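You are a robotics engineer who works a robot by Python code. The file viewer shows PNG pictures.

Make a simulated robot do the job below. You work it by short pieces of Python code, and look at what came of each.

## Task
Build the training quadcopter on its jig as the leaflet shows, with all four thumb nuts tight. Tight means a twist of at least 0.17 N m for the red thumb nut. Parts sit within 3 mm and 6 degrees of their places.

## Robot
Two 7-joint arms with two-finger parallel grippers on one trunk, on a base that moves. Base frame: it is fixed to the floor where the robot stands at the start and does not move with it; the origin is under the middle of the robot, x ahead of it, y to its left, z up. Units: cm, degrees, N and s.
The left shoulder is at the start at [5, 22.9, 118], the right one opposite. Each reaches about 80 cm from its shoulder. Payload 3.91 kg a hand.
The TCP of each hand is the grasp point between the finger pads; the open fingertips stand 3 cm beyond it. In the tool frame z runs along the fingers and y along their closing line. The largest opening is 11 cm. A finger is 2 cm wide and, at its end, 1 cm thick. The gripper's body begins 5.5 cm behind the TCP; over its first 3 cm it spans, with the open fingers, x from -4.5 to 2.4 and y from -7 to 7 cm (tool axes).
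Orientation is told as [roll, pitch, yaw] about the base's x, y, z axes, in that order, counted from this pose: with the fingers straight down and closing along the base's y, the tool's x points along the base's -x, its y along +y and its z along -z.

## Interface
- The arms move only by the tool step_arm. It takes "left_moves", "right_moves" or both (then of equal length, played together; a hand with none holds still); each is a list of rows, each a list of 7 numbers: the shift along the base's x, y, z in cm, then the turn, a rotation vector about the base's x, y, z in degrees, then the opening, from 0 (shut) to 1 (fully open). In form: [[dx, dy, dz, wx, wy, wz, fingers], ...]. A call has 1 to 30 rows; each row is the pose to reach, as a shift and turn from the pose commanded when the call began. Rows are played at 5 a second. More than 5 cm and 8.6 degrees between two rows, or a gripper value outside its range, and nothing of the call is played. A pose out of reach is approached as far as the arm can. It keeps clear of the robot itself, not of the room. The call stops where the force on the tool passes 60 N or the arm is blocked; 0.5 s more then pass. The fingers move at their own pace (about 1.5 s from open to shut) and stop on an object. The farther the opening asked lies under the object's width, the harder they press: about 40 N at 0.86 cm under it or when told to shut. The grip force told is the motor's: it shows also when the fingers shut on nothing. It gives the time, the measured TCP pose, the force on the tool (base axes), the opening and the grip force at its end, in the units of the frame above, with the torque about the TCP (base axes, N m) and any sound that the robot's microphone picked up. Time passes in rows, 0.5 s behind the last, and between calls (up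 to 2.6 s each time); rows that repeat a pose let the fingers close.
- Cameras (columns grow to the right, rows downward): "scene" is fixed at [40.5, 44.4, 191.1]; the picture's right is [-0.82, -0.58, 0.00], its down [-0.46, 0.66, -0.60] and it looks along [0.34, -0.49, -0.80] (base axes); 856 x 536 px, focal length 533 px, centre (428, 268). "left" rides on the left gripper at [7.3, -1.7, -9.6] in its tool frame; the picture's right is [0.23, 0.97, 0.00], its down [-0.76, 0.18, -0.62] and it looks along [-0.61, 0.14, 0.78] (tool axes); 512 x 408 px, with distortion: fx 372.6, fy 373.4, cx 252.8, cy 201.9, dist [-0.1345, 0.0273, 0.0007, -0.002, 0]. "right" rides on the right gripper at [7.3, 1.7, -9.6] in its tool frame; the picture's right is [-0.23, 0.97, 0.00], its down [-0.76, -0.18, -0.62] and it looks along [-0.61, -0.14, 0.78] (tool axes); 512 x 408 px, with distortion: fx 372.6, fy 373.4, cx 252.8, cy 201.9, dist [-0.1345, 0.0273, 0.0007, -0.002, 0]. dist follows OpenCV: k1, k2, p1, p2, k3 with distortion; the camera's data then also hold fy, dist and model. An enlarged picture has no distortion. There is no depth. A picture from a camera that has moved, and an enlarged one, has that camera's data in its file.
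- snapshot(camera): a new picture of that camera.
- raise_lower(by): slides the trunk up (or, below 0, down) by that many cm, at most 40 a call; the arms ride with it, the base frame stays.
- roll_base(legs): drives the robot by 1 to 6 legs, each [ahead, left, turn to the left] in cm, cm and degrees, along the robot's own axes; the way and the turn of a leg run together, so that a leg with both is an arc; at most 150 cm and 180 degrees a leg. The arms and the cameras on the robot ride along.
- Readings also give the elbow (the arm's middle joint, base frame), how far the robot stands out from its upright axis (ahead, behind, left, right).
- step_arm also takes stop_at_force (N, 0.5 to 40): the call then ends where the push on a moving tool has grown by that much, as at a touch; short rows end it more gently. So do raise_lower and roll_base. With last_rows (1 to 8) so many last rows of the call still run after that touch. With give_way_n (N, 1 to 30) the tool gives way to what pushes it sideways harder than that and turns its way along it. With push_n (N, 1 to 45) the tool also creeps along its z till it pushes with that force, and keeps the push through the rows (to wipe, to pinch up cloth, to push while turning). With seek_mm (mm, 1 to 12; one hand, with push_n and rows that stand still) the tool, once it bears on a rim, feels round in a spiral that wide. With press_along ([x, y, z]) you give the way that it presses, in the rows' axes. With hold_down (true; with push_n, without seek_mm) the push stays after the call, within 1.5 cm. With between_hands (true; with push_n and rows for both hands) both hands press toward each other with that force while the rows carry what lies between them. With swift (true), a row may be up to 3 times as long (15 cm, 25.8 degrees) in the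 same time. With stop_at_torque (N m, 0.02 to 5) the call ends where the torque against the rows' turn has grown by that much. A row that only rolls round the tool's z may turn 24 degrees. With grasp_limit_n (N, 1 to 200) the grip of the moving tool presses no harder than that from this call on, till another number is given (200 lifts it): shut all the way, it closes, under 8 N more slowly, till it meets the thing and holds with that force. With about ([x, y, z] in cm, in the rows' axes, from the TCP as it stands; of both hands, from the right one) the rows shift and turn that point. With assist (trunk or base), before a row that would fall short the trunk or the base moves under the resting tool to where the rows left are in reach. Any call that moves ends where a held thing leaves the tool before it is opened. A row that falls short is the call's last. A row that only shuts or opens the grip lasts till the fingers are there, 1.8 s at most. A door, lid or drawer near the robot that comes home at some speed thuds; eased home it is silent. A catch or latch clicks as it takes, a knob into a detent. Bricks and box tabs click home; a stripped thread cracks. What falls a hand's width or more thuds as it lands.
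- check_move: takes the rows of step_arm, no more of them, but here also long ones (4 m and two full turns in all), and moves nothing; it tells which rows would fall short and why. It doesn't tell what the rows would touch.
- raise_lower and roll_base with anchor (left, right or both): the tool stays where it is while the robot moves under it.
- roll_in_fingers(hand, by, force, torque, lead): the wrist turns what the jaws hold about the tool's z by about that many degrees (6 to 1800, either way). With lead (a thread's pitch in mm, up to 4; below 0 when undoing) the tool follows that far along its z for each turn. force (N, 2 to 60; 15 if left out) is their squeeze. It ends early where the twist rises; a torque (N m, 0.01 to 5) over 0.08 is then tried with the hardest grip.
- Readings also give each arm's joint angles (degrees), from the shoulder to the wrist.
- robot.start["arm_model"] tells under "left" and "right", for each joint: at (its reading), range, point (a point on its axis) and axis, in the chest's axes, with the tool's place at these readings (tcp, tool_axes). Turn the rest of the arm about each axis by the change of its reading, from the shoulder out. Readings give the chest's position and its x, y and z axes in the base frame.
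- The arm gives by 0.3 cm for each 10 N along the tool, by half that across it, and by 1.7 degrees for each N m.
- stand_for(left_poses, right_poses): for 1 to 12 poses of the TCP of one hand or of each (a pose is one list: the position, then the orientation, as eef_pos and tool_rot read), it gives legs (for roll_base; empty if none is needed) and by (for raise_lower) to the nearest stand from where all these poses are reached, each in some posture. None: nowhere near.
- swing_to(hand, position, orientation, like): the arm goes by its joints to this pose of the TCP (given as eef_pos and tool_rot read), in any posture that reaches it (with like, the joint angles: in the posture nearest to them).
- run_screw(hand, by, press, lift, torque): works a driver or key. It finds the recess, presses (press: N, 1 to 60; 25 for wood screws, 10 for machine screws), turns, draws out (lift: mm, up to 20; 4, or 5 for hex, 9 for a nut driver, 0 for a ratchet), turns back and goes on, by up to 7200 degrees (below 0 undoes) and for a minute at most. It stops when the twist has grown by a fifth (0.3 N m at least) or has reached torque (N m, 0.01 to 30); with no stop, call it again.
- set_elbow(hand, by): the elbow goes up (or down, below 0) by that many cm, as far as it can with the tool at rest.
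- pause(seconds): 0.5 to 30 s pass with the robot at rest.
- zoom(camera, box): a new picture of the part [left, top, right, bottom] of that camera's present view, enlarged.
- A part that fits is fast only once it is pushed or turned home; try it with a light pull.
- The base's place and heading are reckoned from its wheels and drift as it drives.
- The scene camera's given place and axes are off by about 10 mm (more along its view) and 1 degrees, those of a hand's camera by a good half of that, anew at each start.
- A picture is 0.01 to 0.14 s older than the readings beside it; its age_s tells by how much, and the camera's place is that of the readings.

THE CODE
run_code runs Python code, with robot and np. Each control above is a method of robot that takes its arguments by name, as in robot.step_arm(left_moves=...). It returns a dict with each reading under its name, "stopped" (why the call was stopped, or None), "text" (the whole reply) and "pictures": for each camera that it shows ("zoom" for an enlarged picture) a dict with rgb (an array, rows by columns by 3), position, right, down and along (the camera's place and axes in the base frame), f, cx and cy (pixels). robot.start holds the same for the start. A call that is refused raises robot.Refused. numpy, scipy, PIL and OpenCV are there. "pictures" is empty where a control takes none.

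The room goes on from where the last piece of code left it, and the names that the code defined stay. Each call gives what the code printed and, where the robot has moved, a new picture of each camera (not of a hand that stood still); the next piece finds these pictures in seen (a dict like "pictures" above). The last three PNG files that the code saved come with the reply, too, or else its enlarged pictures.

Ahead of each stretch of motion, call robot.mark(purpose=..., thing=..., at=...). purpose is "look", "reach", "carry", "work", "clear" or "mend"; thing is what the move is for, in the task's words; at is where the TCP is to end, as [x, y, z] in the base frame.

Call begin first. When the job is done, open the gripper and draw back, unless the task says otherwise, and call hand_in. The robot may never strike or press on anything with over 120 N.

Request:
begin()

```text
The code runs in /workdir/runs/start0.
t: 0.0
left_eef_pos: [47.86, 3.37, 114.8]
left_tool_rot: [0.1, 0.0, 0.0]
left_wrist_force: [-0.3, 0.0, 0.4]
left_moment: [-0.03, 0.01, -0.01]
left_width: 11.0
left_finger_force: 0.0
left_joint angles: [100.7, 14.3, -76.0, 78.6, -82.7, 108.2, -113.2]
left_elbow: [34.79, 28.58, 124.36]
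right_eef_pos: [30.97, -27.86, 118.9]
right_tool_rot: [-0.1, 0.0, -0.1]
right_wrist_force: [0.2, 0.4, 0.3]
right_moment: [-0.04, 0.04, 0.0]
right_width: 11.02
right_finger_force: 0.1
right_joint angles: [-3.5, 126.7, 30.1, 121.9, -46.3, 88.9, -137.3]
right_elbow: [7.7, -47.23, 137.25]
trunk travel left (down, up): [-40.0, 10.3]
robot x, y, heading: [-0.06, -0.2, -0.3]
stands out: [52.4, 29.5, 35.4, 54.6]
chest position: [-0.02, 0.07, 118.01]
chest axes: [[1.0, 0.0, 0.0], [0.0, 1.0, 0.0], [0.0, 0.0, 1.0]]
at 0 s; pictures: scene, right, left
```

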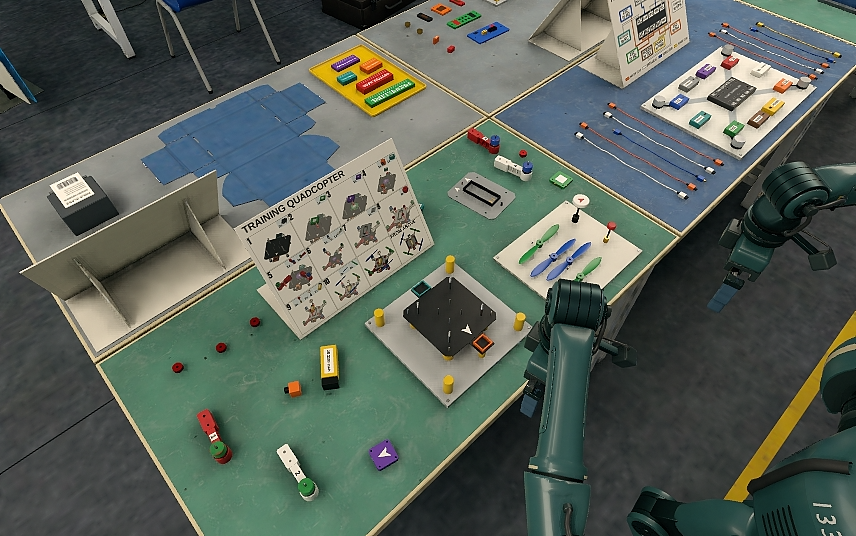

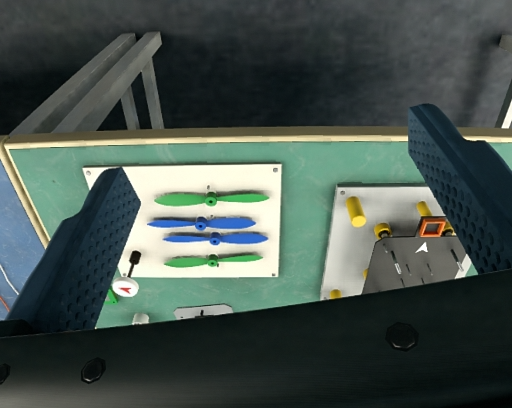

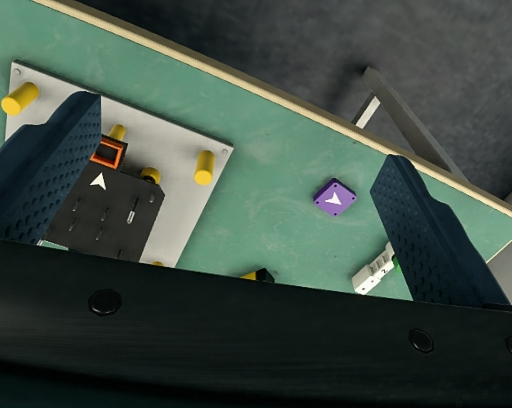

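```python
from PIL import Image
import cv2
def save(p,name):
    Image.fromarray(p['rgb'].astype(np.uint8)).save(name)
def Z(cam,box,name=None):
    r=robot.zoom(camera=cam,box=list(box)); p=r['pictures']['zoom']
    if name: save(p,name)
    return p
p=Z('scene',[230,135,440,345],'a.png')
print(p['rgb'].shape,{k:v for k,v in p.items() if k!='rgb'})
print(robot.start.keys())
print(robot.start['arm_model'])
for k,v in robot.start['pictures'].items(): print(k,{a:b for a,b in v.items() if a!='rgb'})
```

```text
(536, 856, 3) {'position': array([ 40.5,  44.4, 191.1]), 'right': array([-0.8173, -0.5762,  0.    ]), 'down': array([-0.4621,  0.6556, -0.5972]), 'along': array([ 0.3441, -0.4881, -0.8021]), 'f': 1361.5, 'cx': 665.4, 'cy': 339.5, 'age_s': 0.036}
dict_keys(['stopped', 'text', 't', 'left_eef_pos', 'left_tool_rot', 'left_wrist_force', 'left_moment', 'left_width', 'left_finger_force', 'left_joint angles', 'left_elbow', 'right_eef_pos', 'right_tool_rot', 'right_wrist_force', 'right_moment', 'right_width', 'right_finger_force', 'right_joint angles', 'right_elbow', 'trunk travel left (down, up)', 'robot x, y, heading', 'stands out', 'chest position', 'chest axes', 'pictures', 'arm_model'])
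{'left': {'at': [100.72, 14.35, -76.0, 78.61, -82.68, 108.21, -113.25], 'range': [[-66.0, 170.0], [-23.0, 147.0], [-147.0, 147.0], [2.0, 144.0], [-164.0, 164.0], [-115.0, 115.0], [-172.0, 172.0]], 'point': [[5.0, 16.46, 0.0], [5.0, 22.9, 0.0], [13.85, 25.2, 1.68], [34.89, 28.7, 6.15], [40.29, 21.18, 9.4], [47.95, 3.38, 15.77], [47.95, 3.38, 10.27]], 'axis': [[0.0, -1.0, 0.0], [-0.1861, 0.0, 0.9825], [-0.9519, -0.2478, -0.1803], [0.2395, -0.2344, -0.9422], [-0.3755, 0.8725, -0.3125], [0.9186, 0.3952, -0.0002], [0.0001, 0.0001, 1.0]], 'slides': [False, False, False, False, False, False, False], 'tcp': [47.94, 3.38, -3.23], 'tool_axes': [[-1.0, -0.0006, 0.0001], [-0.0006, 1.0, -0.0001], [-0.0001, -0.0001, -1.0]]}, 'right': {'at': [-3.48, 126.67, 30.13, 121.88, -46.29, 88.93, -137.3], 'range': [[-66.0, 170.0], [-23.0, 147.0], [-147.0, 147.0], [2.0, 144.0], [-164.0, 164.0], [-115.0, 115.0], [-172.0, 172.0]], 'point': [[5.0, -16.46, 0.0], [5.0, -22.9, 0.0], [5.34, -30.36, 5.54], [7.9, -47.17, 19.18], [15.95, -41.7, 20.39], [30.94, -27.86, 20.01], [30.94, -27.86, 14.51]], 'axis': [[0.0, -1.0, 0.0], [-0.9982, 0.0, 0.0607], [0.0362, -0.8021, 0.5961], [-0.459, 0.5165, 0.7229], [0.7346, 0.6782, -0.0182], [-0.6783, 0.7348, 0.0003], [0.0002, 0.0005, -1.0]], 'slides': [False, False, False, False, False, False, False], 'tcp': [30.94, -27.86, 1.01], 'tool_axes': [[-1.0, -0.0002, -0.0002], [-0.0002, 1.0, 0.0005], [0.0002, 0.0005, -1.0]]}}
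scene {'position': array([ 40.5,  44.4, 191.1]), 'right': array([-0.8173, -0.5762,  0.    ]), 'down': array([-0.4621,  0.6556, -0.5972]), 'along': array([ 0.3441, -0.4881, -0.8021]), 'f': 533.4, 'cx': 428.0, 'cy': 268.0, 'age_s': 0.036}
right {'position': array([ 23.68, -26.07, 128.73]), 'right': array([0.2273, 0.9738, 0.0016]), 'down': array([ 0.7617, -0.1788,  0.6227]), 'along': array([ 0.6067, -0.1404, -0.7824]), 'f': 372.6, 'cx': 252.8, 'cy': 201.9, 'fy': 373.4, 'dist': array([-0.1345,  0.0273,  0.0007, -0.002 ,  0.    ]), 'model': 'radial', 'age_s': 0.028}
left {'position': array([ 40.64,   1.7 , 124.4 ]), 'right': array([-0.2273,  0.9738,  0.0012]), 'down': array([0.762, 0.177, 0.623]), 'along': array([ 0.6064,  0.1426, -0.7822]), 'f': 372.6, 'cx': 252.8, 'cy': 201.9, 'fy': 373.4, 'dist': array([-0.1345,  0.0273,  0.0007, -0.002 ,  0.    ]), 'model': 'radial', 'age_s': 0.025}
at 0 s; pictures: a.png
```

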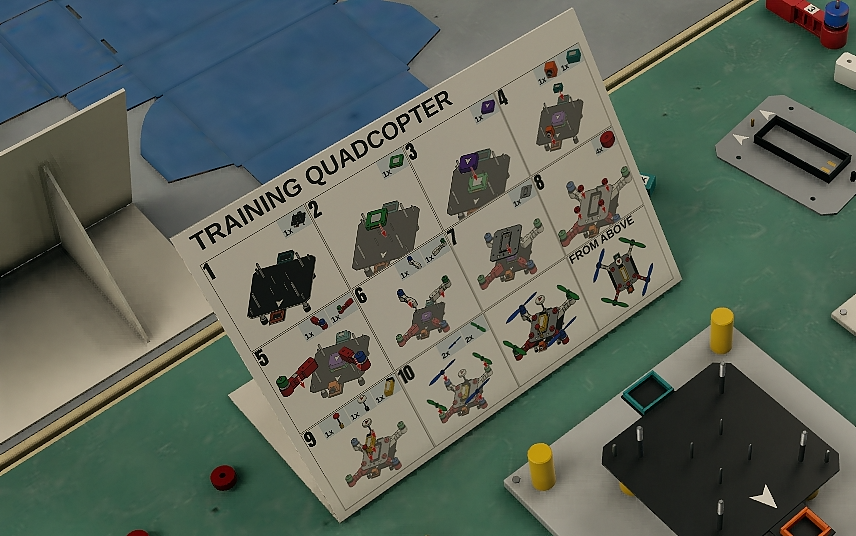

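```python
def Zc(cam,cx,cy,w,name=None):
    W,H=(856,536) if cam=='scene' else (512,408)
    h=w*H/W
    return Z(cam,[cx-w/2,cy-h/2,cx+w/2,cy+h/2],name)
a=Zc('scene',295,240,110,'a.png')
b=Zc('scene',370,195,110,'b.png')
c=Zc('scene',315,275,110,'c.png')
print(a['f'])
```

```text
4150.9
at 0 s; pictures: a.png, b.png, c.png
```

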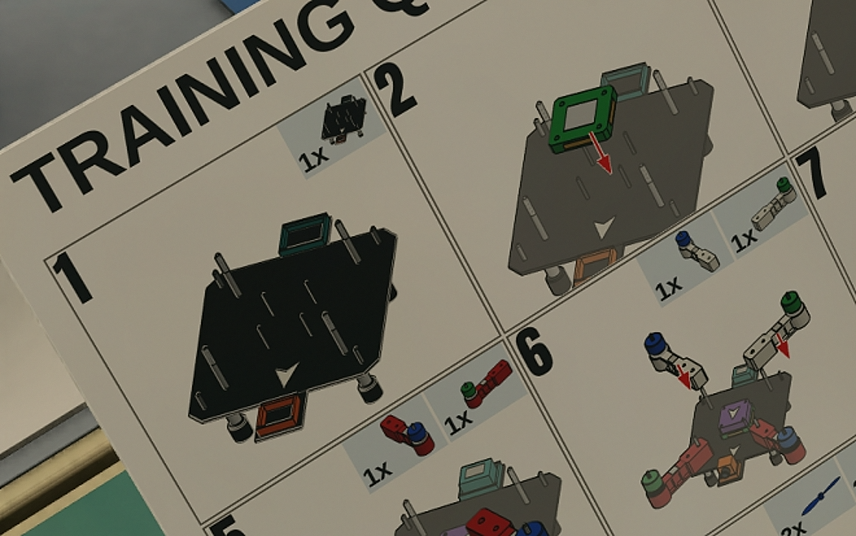

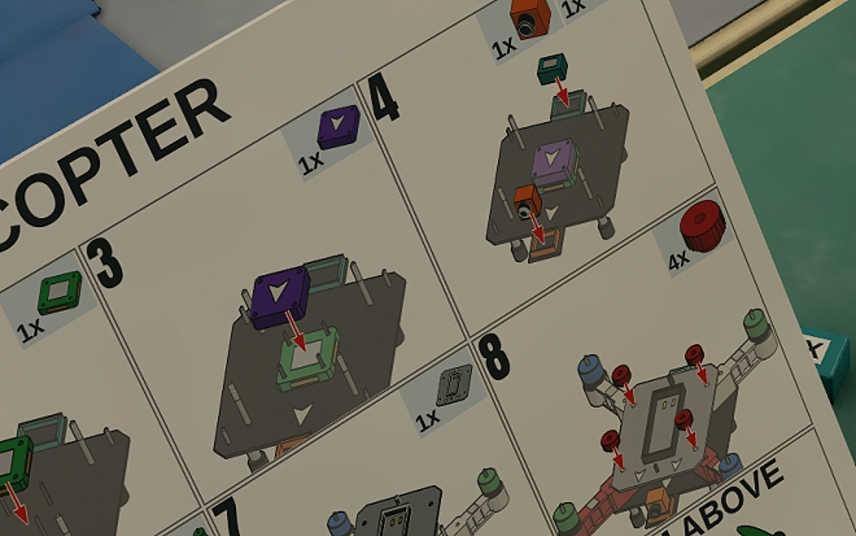

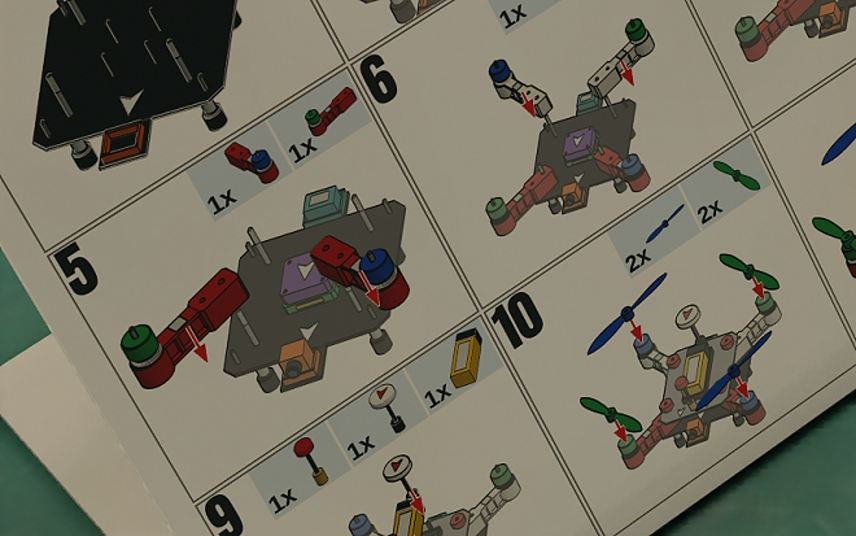

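```python
def mosaic(cam,x0,y0,x1,y1,S=6,tile=140):
    W,H=(856,536) if cam=='scene' else (512,408)
    out=np.zeros((int((y1-y0)*S),int((x1-x0)*S),3),np.uint8)
    tw=tile; th=tile*H/W
    y=y0
    while y<y1:
        x=x0
        while x<x1:
            xx=min(max(x,0),W-tw); yy=min(max(y,0),H-th)
            p=Z(cam,[xx,yy,xx+tw,yy+th])
            f0,cx0,cy0=(533.4,428,268)
            s=p['f']/f0
            # zoom px u=(X-cx0)*s+cx ; out px=(X-x0)*S
            M=np.array([[S/s,0,(cx0-x0)*S-p['cx']*S/s],[0,S/s,(cy0-y0)*S-p['cy']*S/s]])
            im=cv2.warpAffine(p['rgb'].astype(np.uint8),M,(out.shape[1],out.shape[0]),flags=cv2.INTER_CUBIC)
            m=cv2.warpAffine(np.ones(p['rgb'].shape[:2],np.uint8),M,(out.shape[1],out.shape[0]),flags=cv2.INTER_NEAREST)
            m=cv2.erode(m,np.ones((5,5),np.uint8))
            out[m>0]=im[m>0]
            x+=tw-4
        y+=th-4
    return out
L=mosaic('scene',225,130,445,345)
src=np.float32([[(171-665.4)/1361.5*533.4+428,(238-339.5)/1361.5*533.4+268],[(572-665.4)/1361.5*533.4+428,(8-339.5)/1361.5*533.4+268],[(681-665.4)/1361.5*533.4+428,(280-339.5)/1361.5*533.4+268],[(340-665.4)/1361.5*533.4+428,(522-339.5)/1361.5*533.4+268]])
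src=(src-[225,130])*6
Hm=cv2.getPerspectiveTransform(np.float32(src),np.float32([[0,0],[2000,0],[2000,1500],[0,1500]]))
LR=cv2.warpPerspective(L,Hm,(2000,1500),flags=cv2.INTER_CUBIC)
LR=np.clip(LR.astype(float)*1.45,0,255).astype(np.uint8)
Image.fromarray(LR).save('leaf.png')
Image.fromarray(LR[1000:1500,0:1020]).resize((1530,750),Image.BICUBIC).save('b.png')
Image.fromarray(LR[1000:1500,980:2000]).resize((1530,750),Image.BICUBIC).save('c.png')
```

```text
at 0 s; pictures: leaf.png, b.png, c.png
```

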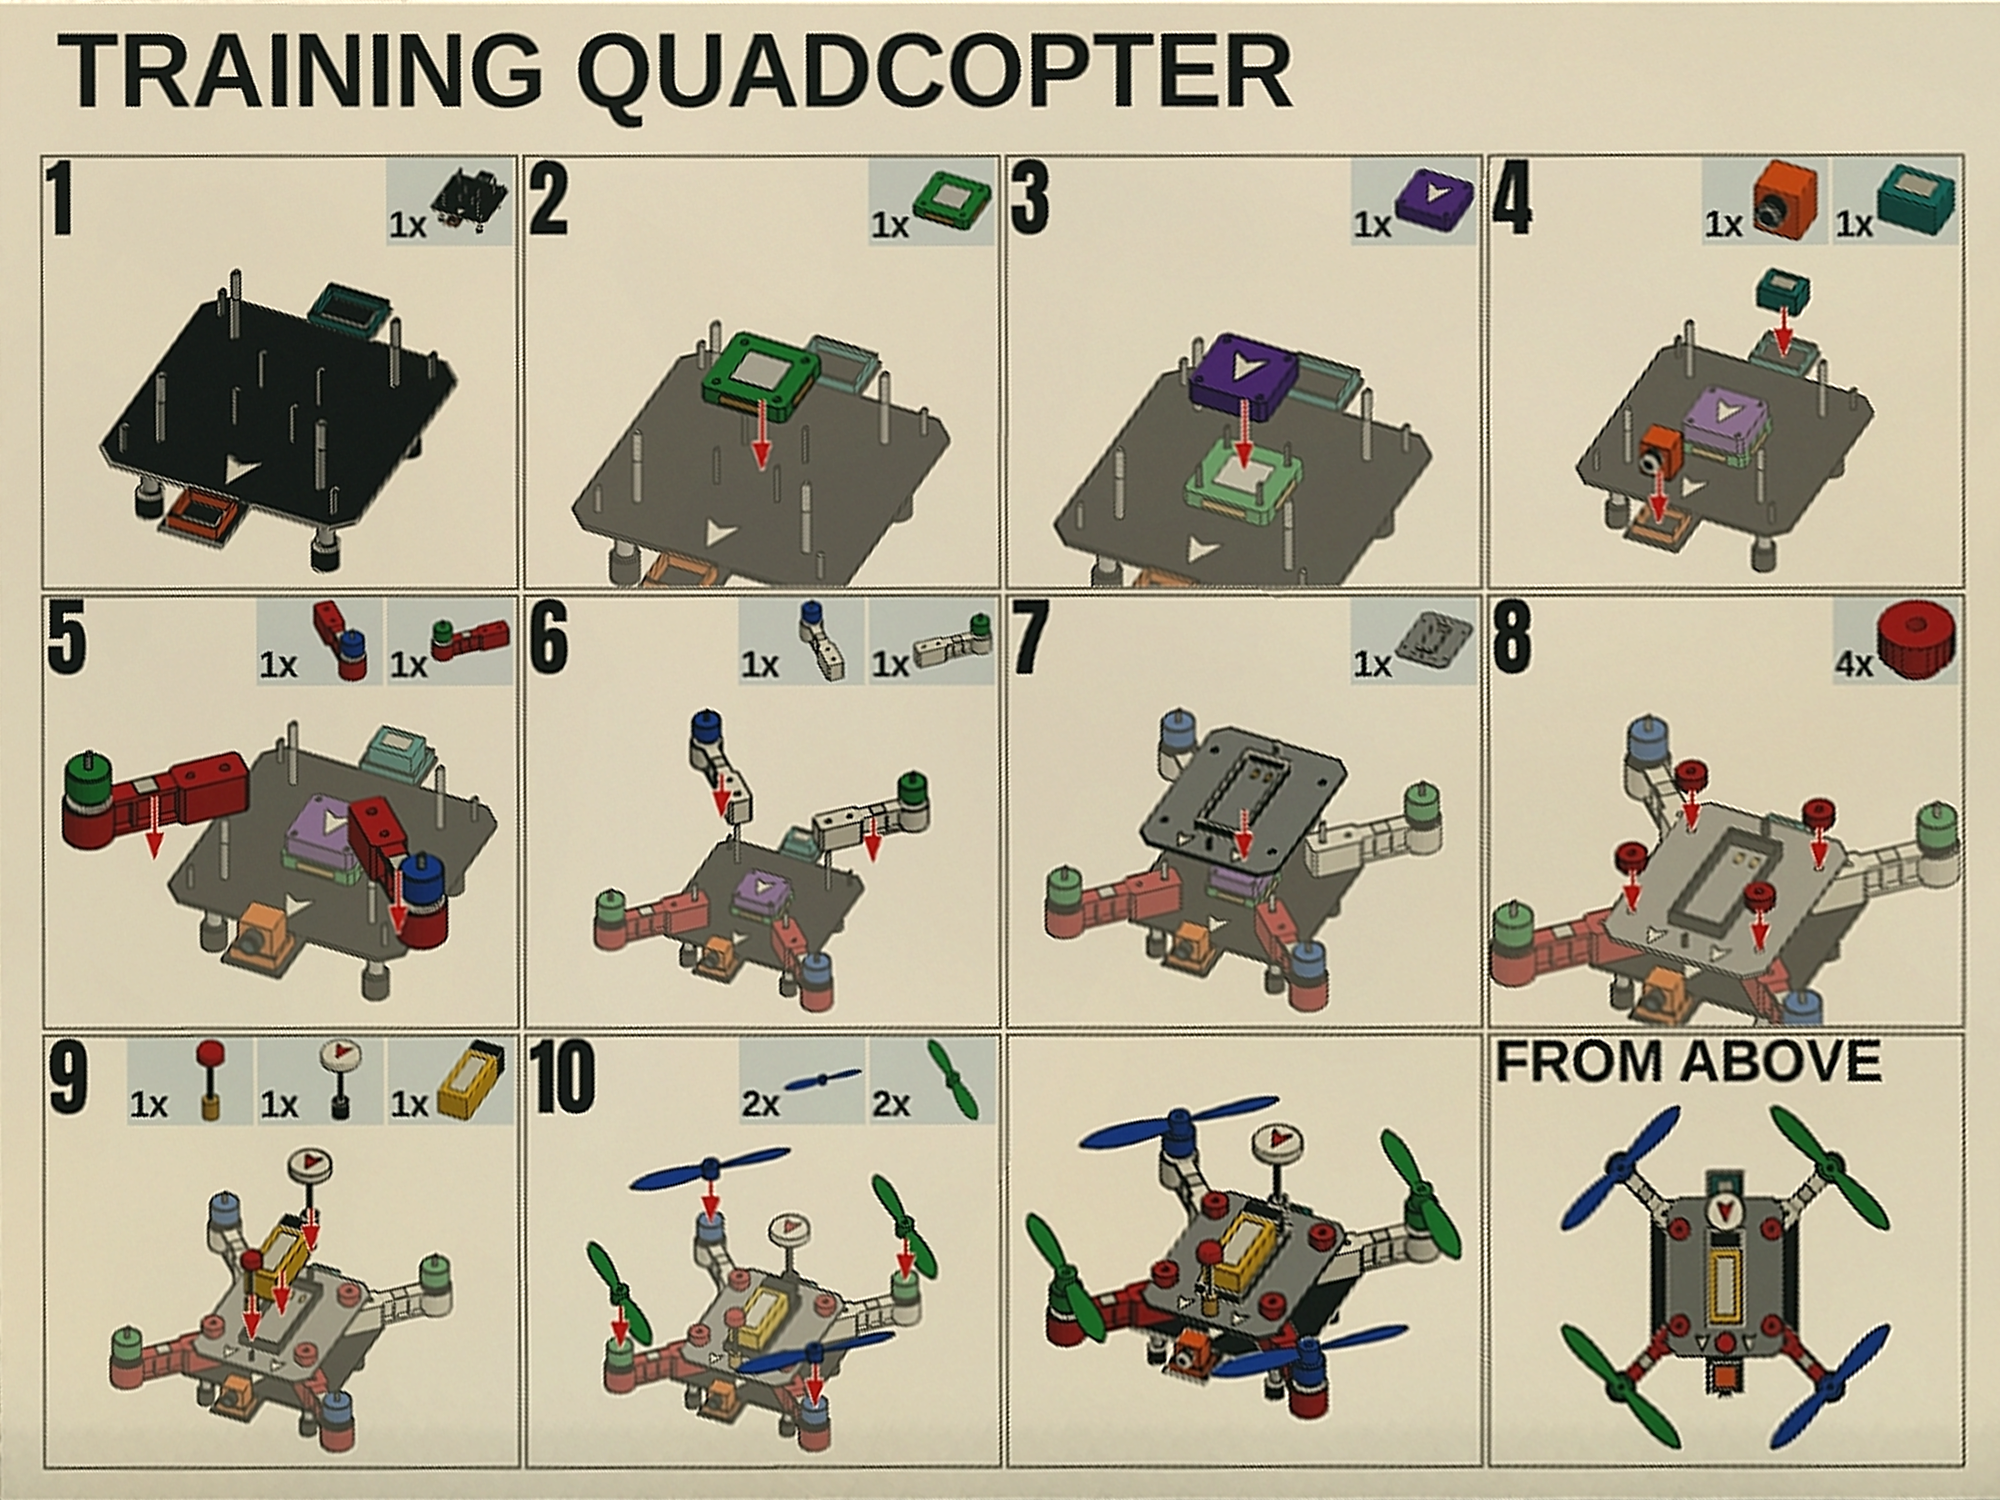

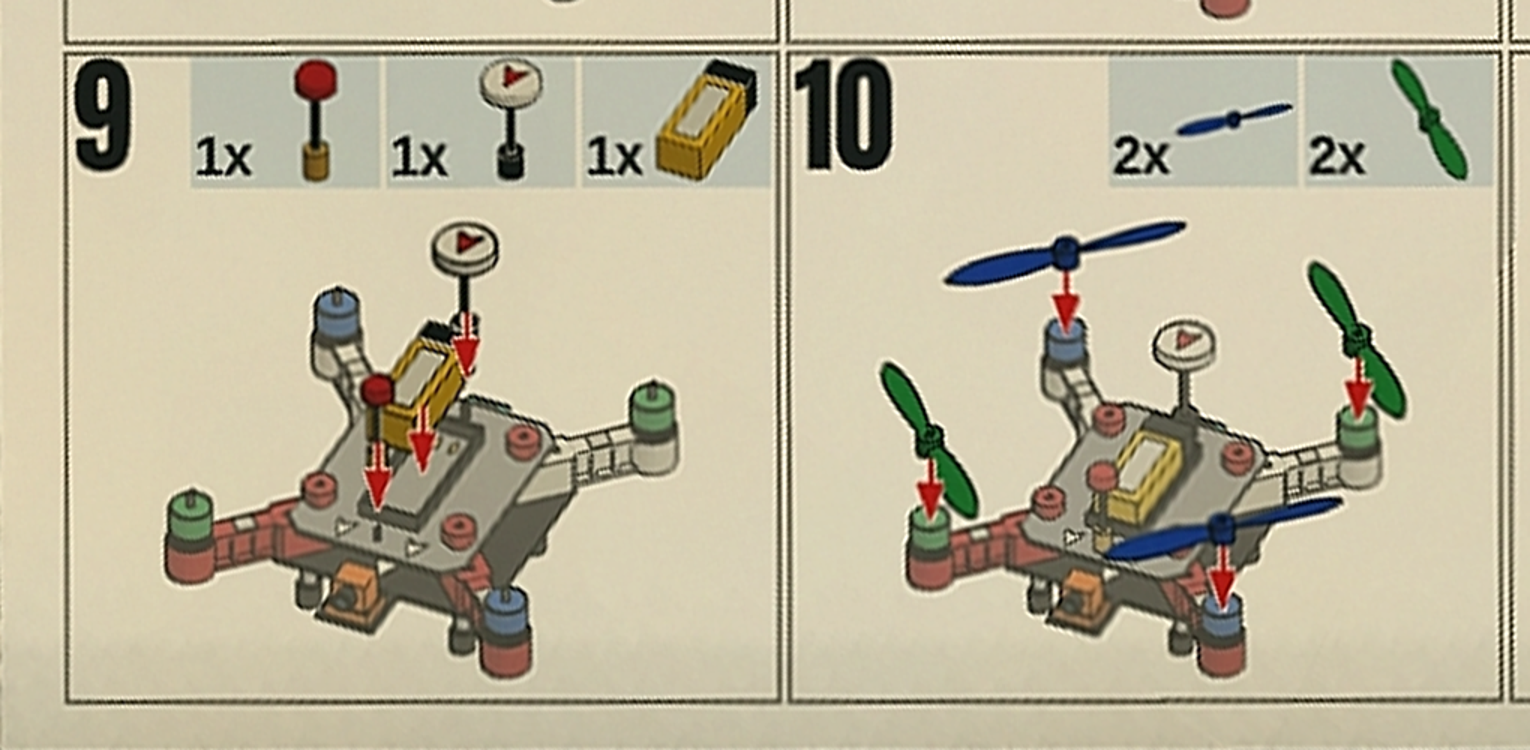

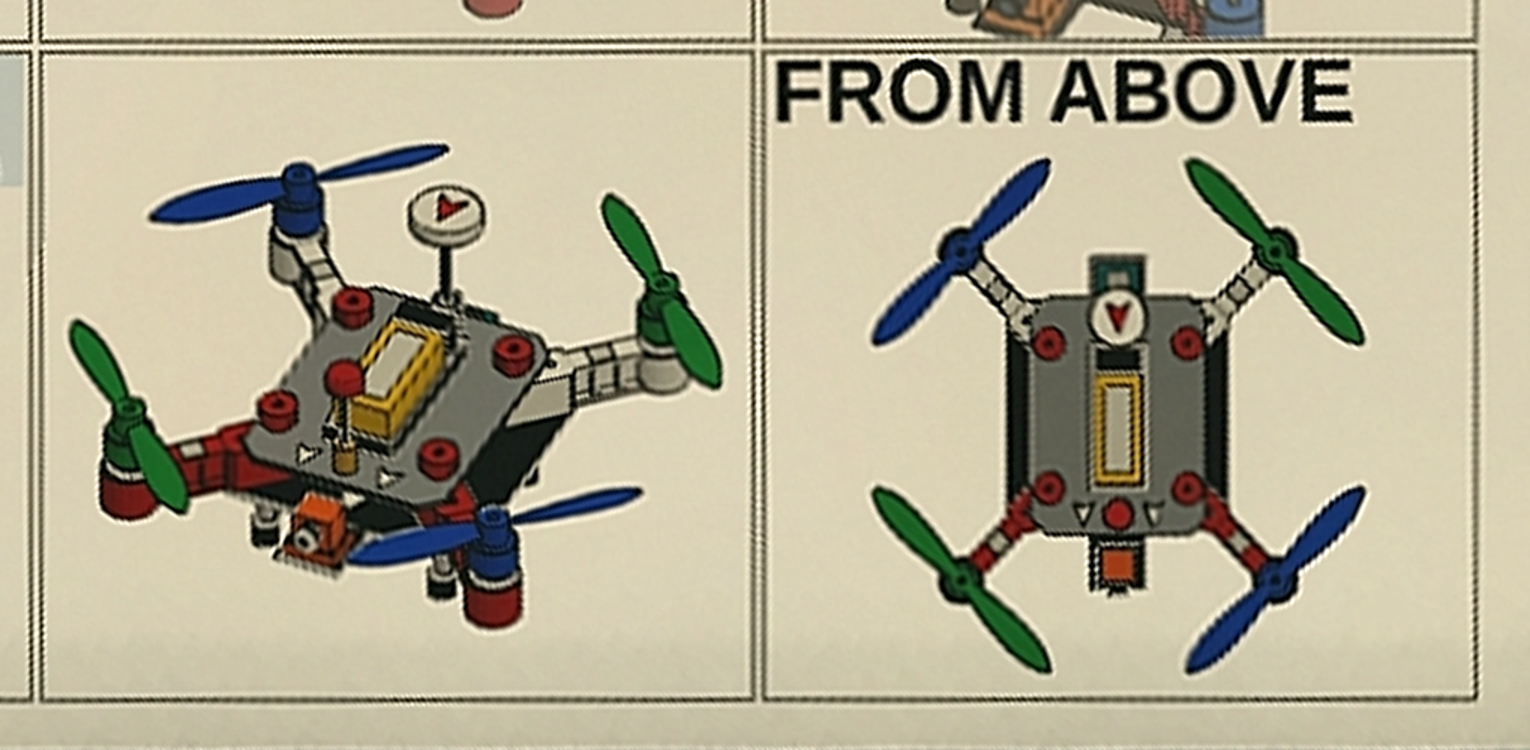

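```python
A=mosaic('scene',355,240,545,415); Image.fromarray(A).save('a.png')
B=mosaic('scene',405,115,655,305); Image.fromarray(B).save('b.png')
C=mosaic('scene',160,305,410,515); Image.fromarray(C).save('c.png')
```

```text
at 0 s; pictures: a.png, b.png, c.png
```

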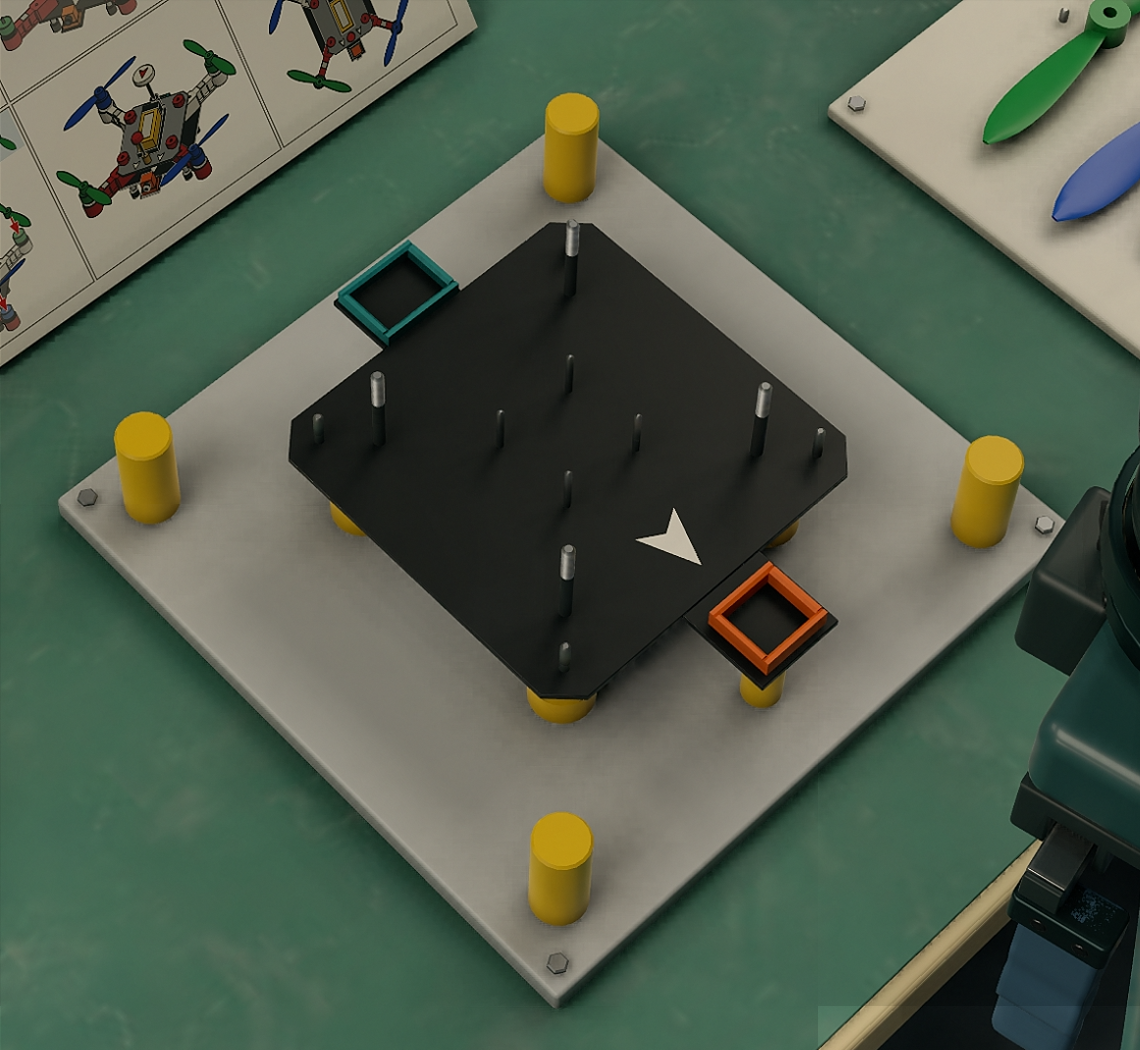

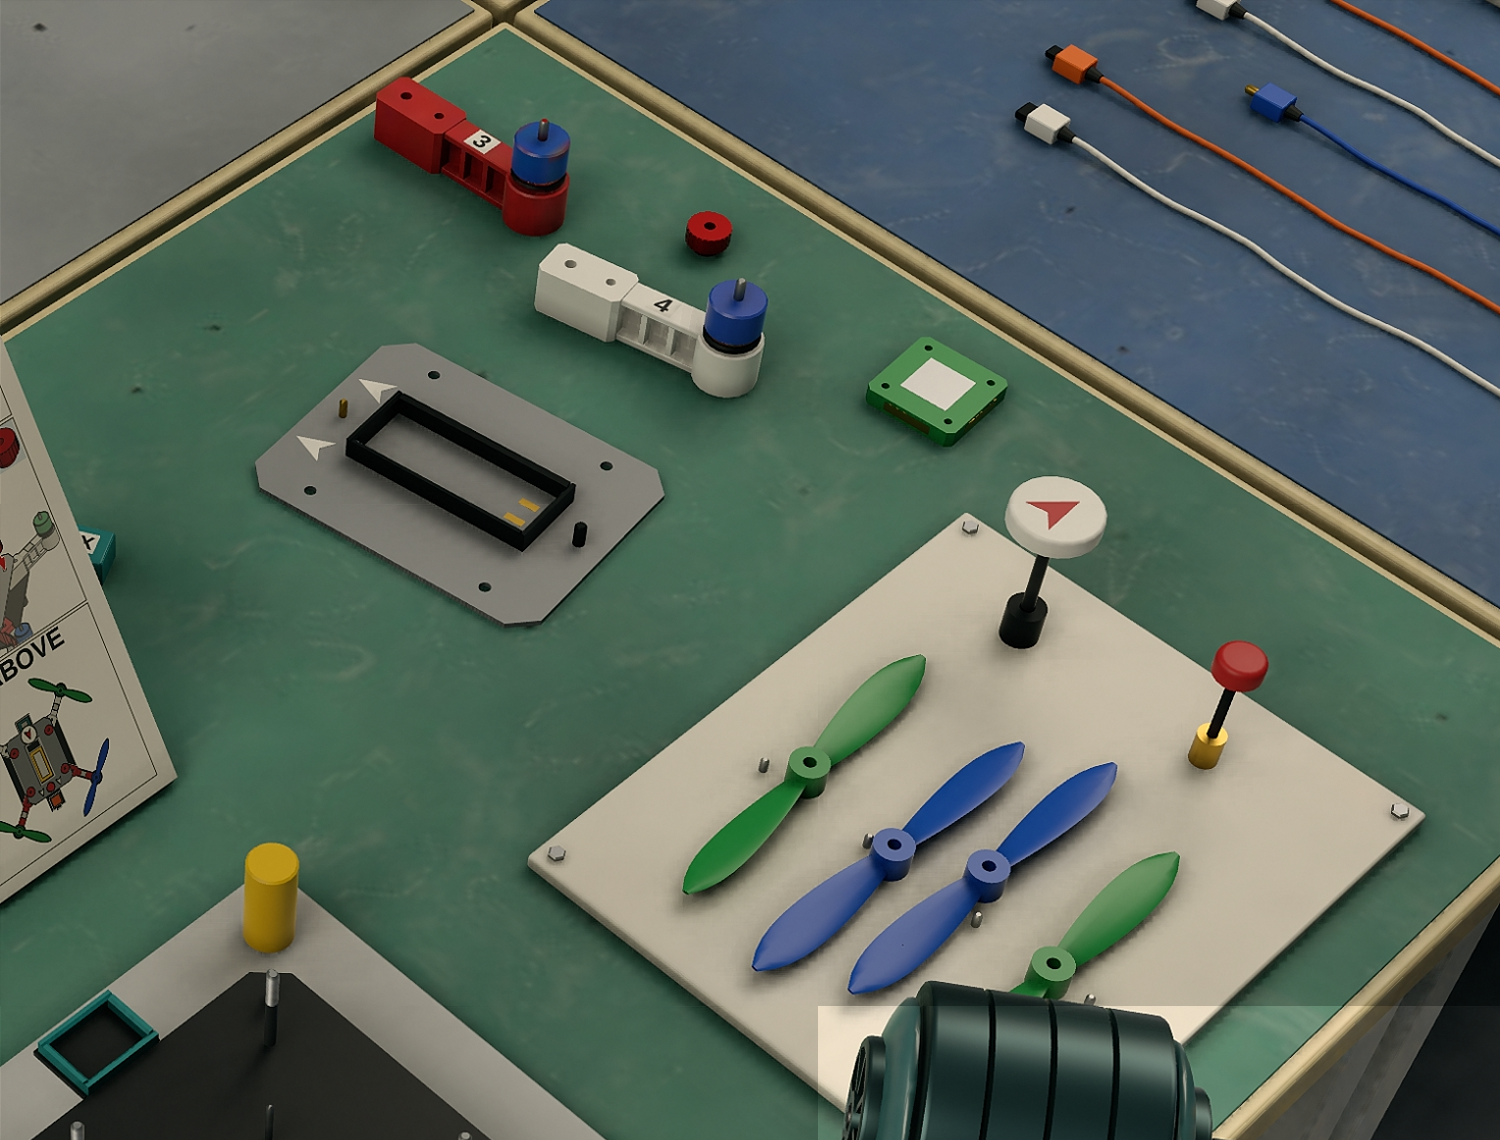

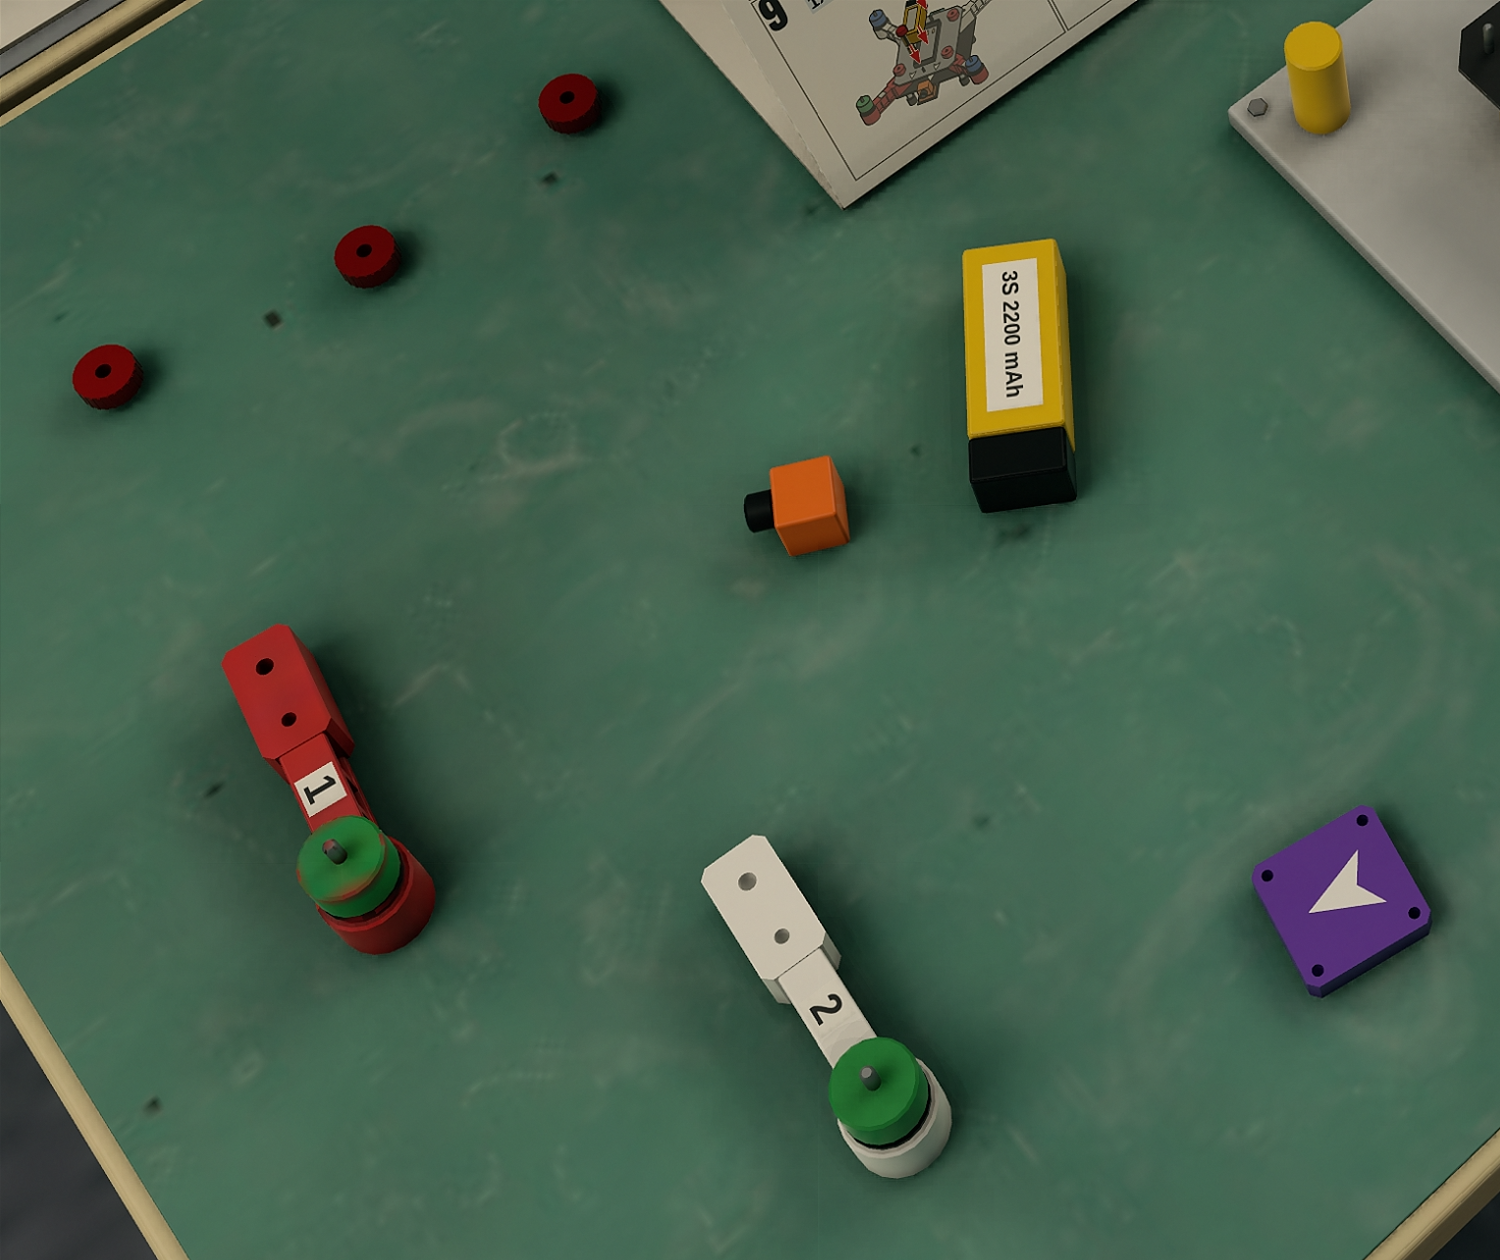

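```python
S0={'A':A,'B':B,'C':C}
pl=Z('left',[0,30,260,237],'a.png')
pr=Z('right',[300,160,512,329],'b.png')
pr2=Z('right',[60,140,310,339],'c.png')
for p in (pl,pr,pr2): print(p['rgb'].shape,{k:v for k,v in p.items() if k!='rgb'})
```

```text
(410, 512, 3) {'position': array([ 40.64,   1.7 , 124.4 ]), 'right': array([-0.2273,  0.9738,  0.0012]), 'down': array([0.762, 0.177, 0.623]), 'along': array([ 0.6064,  0.1426, -0.7822]), 'f': 671.0, 'cx': 498.3, 'cy': 340.9, 'age_s': 0.025}
(410, 512, 3) {'position': array([ 23.68, -26.07, 128.73]), 'right': array([0.2273, 0.9738, 0.0016]), 'down': array([ 0.7617, -0.1788,  0.6227]), 'along': array([ 0.6067, -0.1404, -0.7824]), 'f': 806.6, 'cx': -102.7, 'cy': 103.8, 'age_s': 0.028}
(410, 512, 3) {'position': array([ 23.68, -26.07, 128.73]), 'right': array([0.2273, 0.9738, 0.0016]), 'down': array([ 0.7617, -0.1788,  0.6227]), 'along': array([ 0.6067, -0.1404, -0.7824]), 'f': 729.4, 'cx': 397.3, 'cy': 126.5, 'age_s': 0.028}
at 0 s; pictures: a.png, b.png, c.png
```

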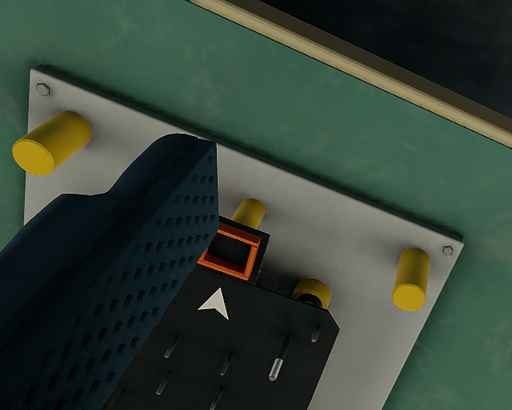

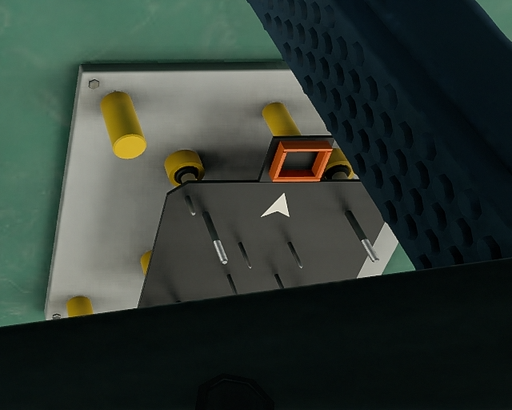

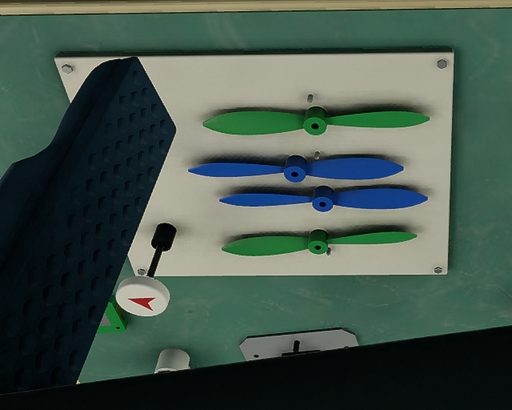

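```python
from scipy.spatial.transform import Rotation as Rot
from scipy.optimize import least_squares
np.set_printoptions(precision=2,suppress=True,linewidth=160)
def ray(p,u,v):
    if 'dist' in p and p.get('dist') is not None:
        K=np.array([[p['f'],0,p['cx']],[0,p['fy'],p['cy']],[0,0,1]])
        x,y=cv2.undistortPoints(np.array([[[u,v]]],float),K,np.array(p['dist']))[0,0]
    else: x,y=(u-p['cx'])/p['f'],(v-p['cy'])/p['f']
    d=np.array(p['along'])+x*np.array(p['right'])+y*np.array(p['down'])
    return np.array(p['position'],float),d/np.linalg.norm(d)
def tri(rs):
    M=np.zeros((3,3));b=np.zeros(3)
    for o,d in rs:
        P=np.eye(3)-np.outer(d,d);M+=P;b+=P@o
    X=np.linalg.solve(M,b)
    return X,np.array([np.linalg.norm(np.cross(X-o,d)) for o,d in rs])
def onz(r,z):
    o,d=r; return o+d*(z-o[2])/d[2]
SC=robot.start['pictures']['scene']
def mcam(x0,y0,S=6):
    p={k:v for k,v in SC.items() if k!='rgb'}; p['f']=533.4*S;p['cx']=(428-x0)*S;p['cy']=(268-y0)*S; return p
cA,cB,cC=mcam(355,240),mcam(405,115),mcam(160,305)
print('bolt NR',tri([ray(cA,1044,524),ray(pl,43,89),ray(pr,94,84)]))
print('bolt NR hands',tri([ray(pl,43,89),ray(pr,94,84)]))
print('bolt NL',tri([ray(cA,557,963),ray(pl,447,251)]))
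print('post NR',tri([ray(cA,994,460),ray(pl,33,156),ray(pr,128,146)]))
print('post NL',tri([ray(cA,561,840),ray(pl,408,297)]))
print('arrow',tri([ray(cA,700,564),ray(pl,220,288),ray(pr,285,194)]))
print('arrow hands',tri([ray(pl,220,288),ray(pr,285,194)]))
print('board bolt',tri([ray(cB,556,853),ray(pr2,438,270)]))
print('board bolt',tri([ray(cB,970,526),ray(pr2,142,272)]))
print('board bolt',tri([ray(cB,1400,810),ray(pr2,68,68)]))
```

```text
bolt NR (array([ 58.07, -20.18,  85.65]), array([1.09, 0.63, 0.52]))
bolt NR hands (array([ 58.69, -20.6 ,  85.49]), array([0.1, 0.1]))
bolt NL (array([63.76,  4.5 , 84.24]), array([1.2, 1.2]))
post NR (array([ 60.14, -18.98,  89.86]), array([1.02, 0.51, 0.56]))
post NL (array([64.98,  2.45, 88.96]), array([1.07, 1.07]))
arrow (array([66.6 , -9.1 , 90.04]), array([1.15, 0.62, 0.55]))
arrow hands (array([66.77, -9.53, 90.45]), array([0.01, 0.01]))
board bolt (array([ 73.98, -33.66,  85.03]), array([0.57, 0.57]))
board bolt (array([ 67.73, -59.52,  85.85]), array([0.16, 0.16]))
board bolt (array([ 45.58, -53.99,  87.16]), array([0.28, 0.28]))
at 0 s; pictures: none, as the robot has not moved
```

```python
zt=84.5
pts={'jigNL':(cA,557,1000,.6),'jigFL':(cA,60,500,.6),'jigNRbolt':(cA,1044,524,1),'centre':(cA,568,447,5.5),
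'green':(cB,938,383,1),'nut4':(cB,709,226,1),'arm3 hole':(cB,406,96,2.5),'arm3 motor':(cB,543,135,5),'arm4 hole':(cB,570,264,2.5),'arm4 motor':(cB,740,296,5),
'top':(cB,460,480,0.4),'rx':(cB,90,545,1.5),'gps':(cB,1022,625,1.5),'ant':(cB,1207,750,1.5),'pg1':(cB,809,763,2),'pb1':(cB,894,845,2),'pb2':(cB,989,866,2),'pg2':(cB,1053,964,2),
'tabFR':(cB,505,25,0),'leafR':(cB,175,777,0),'leafL':(cC,845,207,0),'nut1':(cC,567,98,1),'nut2':(cC,364,250,1),'nut3':(cC,103,371,1),'bat':(cC,1012,340,2.5),'cam':(cC,802,490,2.5),'arm1 hole':(cC,264,666,2.5),'arm1 m':(cC,340,858,5),'arm2 hole':(cC,747,881,2.5),'arm2 m':(cC,874,1082,5),'fc':(cC,1340,895,1),
'edgeN1':(SC,375,533,0),'edgeN2':(SC,678,236,0),'tabFL':(SC,97,362,0)}
for k,(c,u,v,h) in pts.items(): print(k,onz(ray(c,u,v),zt+h))
print(onz(ray(SC,235,230),zt+22), onz(ray(SC,390,139),zt+22))
for n in dir(robot):
    if not n.startswith('_'): print(n,end=' ')
print(robot.stand_for(right_poses=[[73,-10,95,0,0,0]],left_poses=[[73,-10,95,0,0,0]]))
```

```text
jigNL [61.93  6.86 85.1 ]
jigFL [88.67  1.21 85.1 ]
jigNRbolt [ 57.27 -19.34  85.5 ]
centre [72.53 -9.38 90.  ]
green [ 73.14 -67.13  85.5 ]
nut4 [ 87.29 -70.57  85.5 ]
arm3 hole [103.78 -68.69  87.  ]
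arm3 motor [ 95.29 -67.33  89.5 ]
arm4 hole [ 90.74 -62.73  87.  ]
arm4 motor [ 81.99 -62.81  89.5 ]
top [ 88.43 -49.33  84.9 ]
rx [ 99.36 -35.36  86.  ]
gps [ 63.09 -55.05  86.  ]
ant [ 53.5  -53.09  86.  ]
pg1 [ 66.9  -42.27  86.5 ]
pb1 [ 61.93 -40.39  86.5 ]
pb2 [ 58.23 -41.66  86.5 ]
pg2 [ 53.89 -38.62  86.5 ]
tabFR [104.13 -79.25  84.5 ]
leafR [ 89.28 -27.55  84.5 ]
leafL [98.14 12.64 84.5 ]
nut1 [109.58  15.59  85.5 ]
nut2 [110.92  24.54  85.5 ]
nut3 [114.87  33.33  85.5 ]
bat [88.15 13.91 87.  ]
cam [90.28 22.45 87.  ]
arm1 hole [100.64  37.49  87.  ]
arm1 m [92.33 40.5  89.5 ]
arm2 hole [82.3  33.33 87.  ]
arm2 m [73.86 35.77 89.5 ]
fc [66.76 22.35 85.5 ]
edgeN1 [59.49 34.2  84.5 ]
edgeN2 [ 38.94 -66.54  84.5 ]
tabFL [130.95  42.64  84.5 ]
[115.43   8.05 106.5 ] [106.63 -33.5  106.5 ]
Refused start {'stopped': None, 'text': 'legs: [[30.0, -7.5, 0.0]]\nby: 0.0', 'legs': [[30.0, -7.5, 0.0]], 'by': 0.0, 'pictures': {}}
at 0 s; pictures: scene
```

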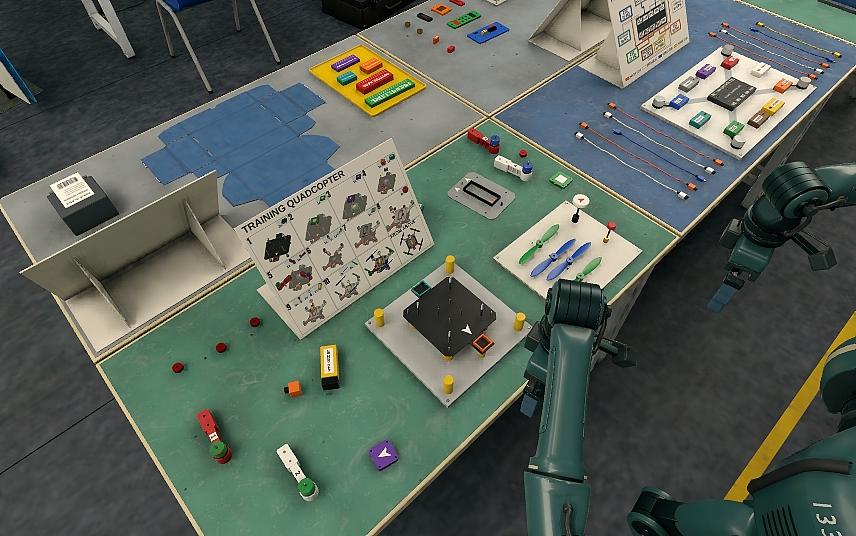

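```python
def SF(l=None,r=None):
    kw={}
    if l: kw['left_poses']=l
    if r: kw['right_poses']=r
    try:
        q=robot.stand_for(**kw); return q['text'].replace('\n',' ')
    except Exception as e: return repr(e)
print('arm3',SF(r=[[100,-68,88,0,0,-10]]))
print('arm3 tilt15',SF(r=[[100,-68,88,0,-15,-10]]))
print('arm3 tilt30',SF(r=[[100,-68,88,0,-30,-10]]))
print('green',SF(r=[[73,-67,88,0,0,-10]]))
print('rx',SF(r=[[99.5,-34,88,0,0,-10]]))
print('nut1',SF(l=[[109.6,15.6,88,0,0,-10]]))
print('nut3',SF(l=[[115,33,88,0,0,-10]]))
print('nut4',SF(r=[[87,-70.6,88,0,0,-10]]))
print('top',SF(r=[[88.4,-49,88,0,0,-10]]))
print('far',SF(r=[[130,-20,88,0,0,-10]]))
a=Z('scene',[560,230,856,536],'a.png')
b=Z('right',[0,0,512,200],'b.png')
c=Z('left',[150,0,512,250],'c.png')
```

```text
arm3 legs: None by: None
arm3 tilt15 legs: [[22.5, -37.5, 0.0], [0.0, 0.0, 60.0]] by: -10.0
arm3 tilt30 legs: [[22.5, -37.5, 0.0], [0.0, 0.0, 60.0]] by: -10.0
green legs: [[30.0, -15.0, 0.0]] by: 0.0
rx legs: [[30.0, -15.0, 0.0], [0.0, 0.0, 60.0]] by: -10.0
nut1 legs: [[37.5, 15.0, 0.0], [0.0, 0.0, -90.0]] by: -10.0
nut3 legs: [[37.5, 22.5, 0.0], [0.0, 0.0, -60.0]] by: -10.0
nut4 legs: [[22.5, -37.5, 0.0], [0.0, 0.0, 30.0]] by: -10.0
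top legs: [[37.5, -7.5, 0.0]] by: -10.0
far legs: None by: None
at 0 s; pictures: scene, a.png, b.png, c.png
```

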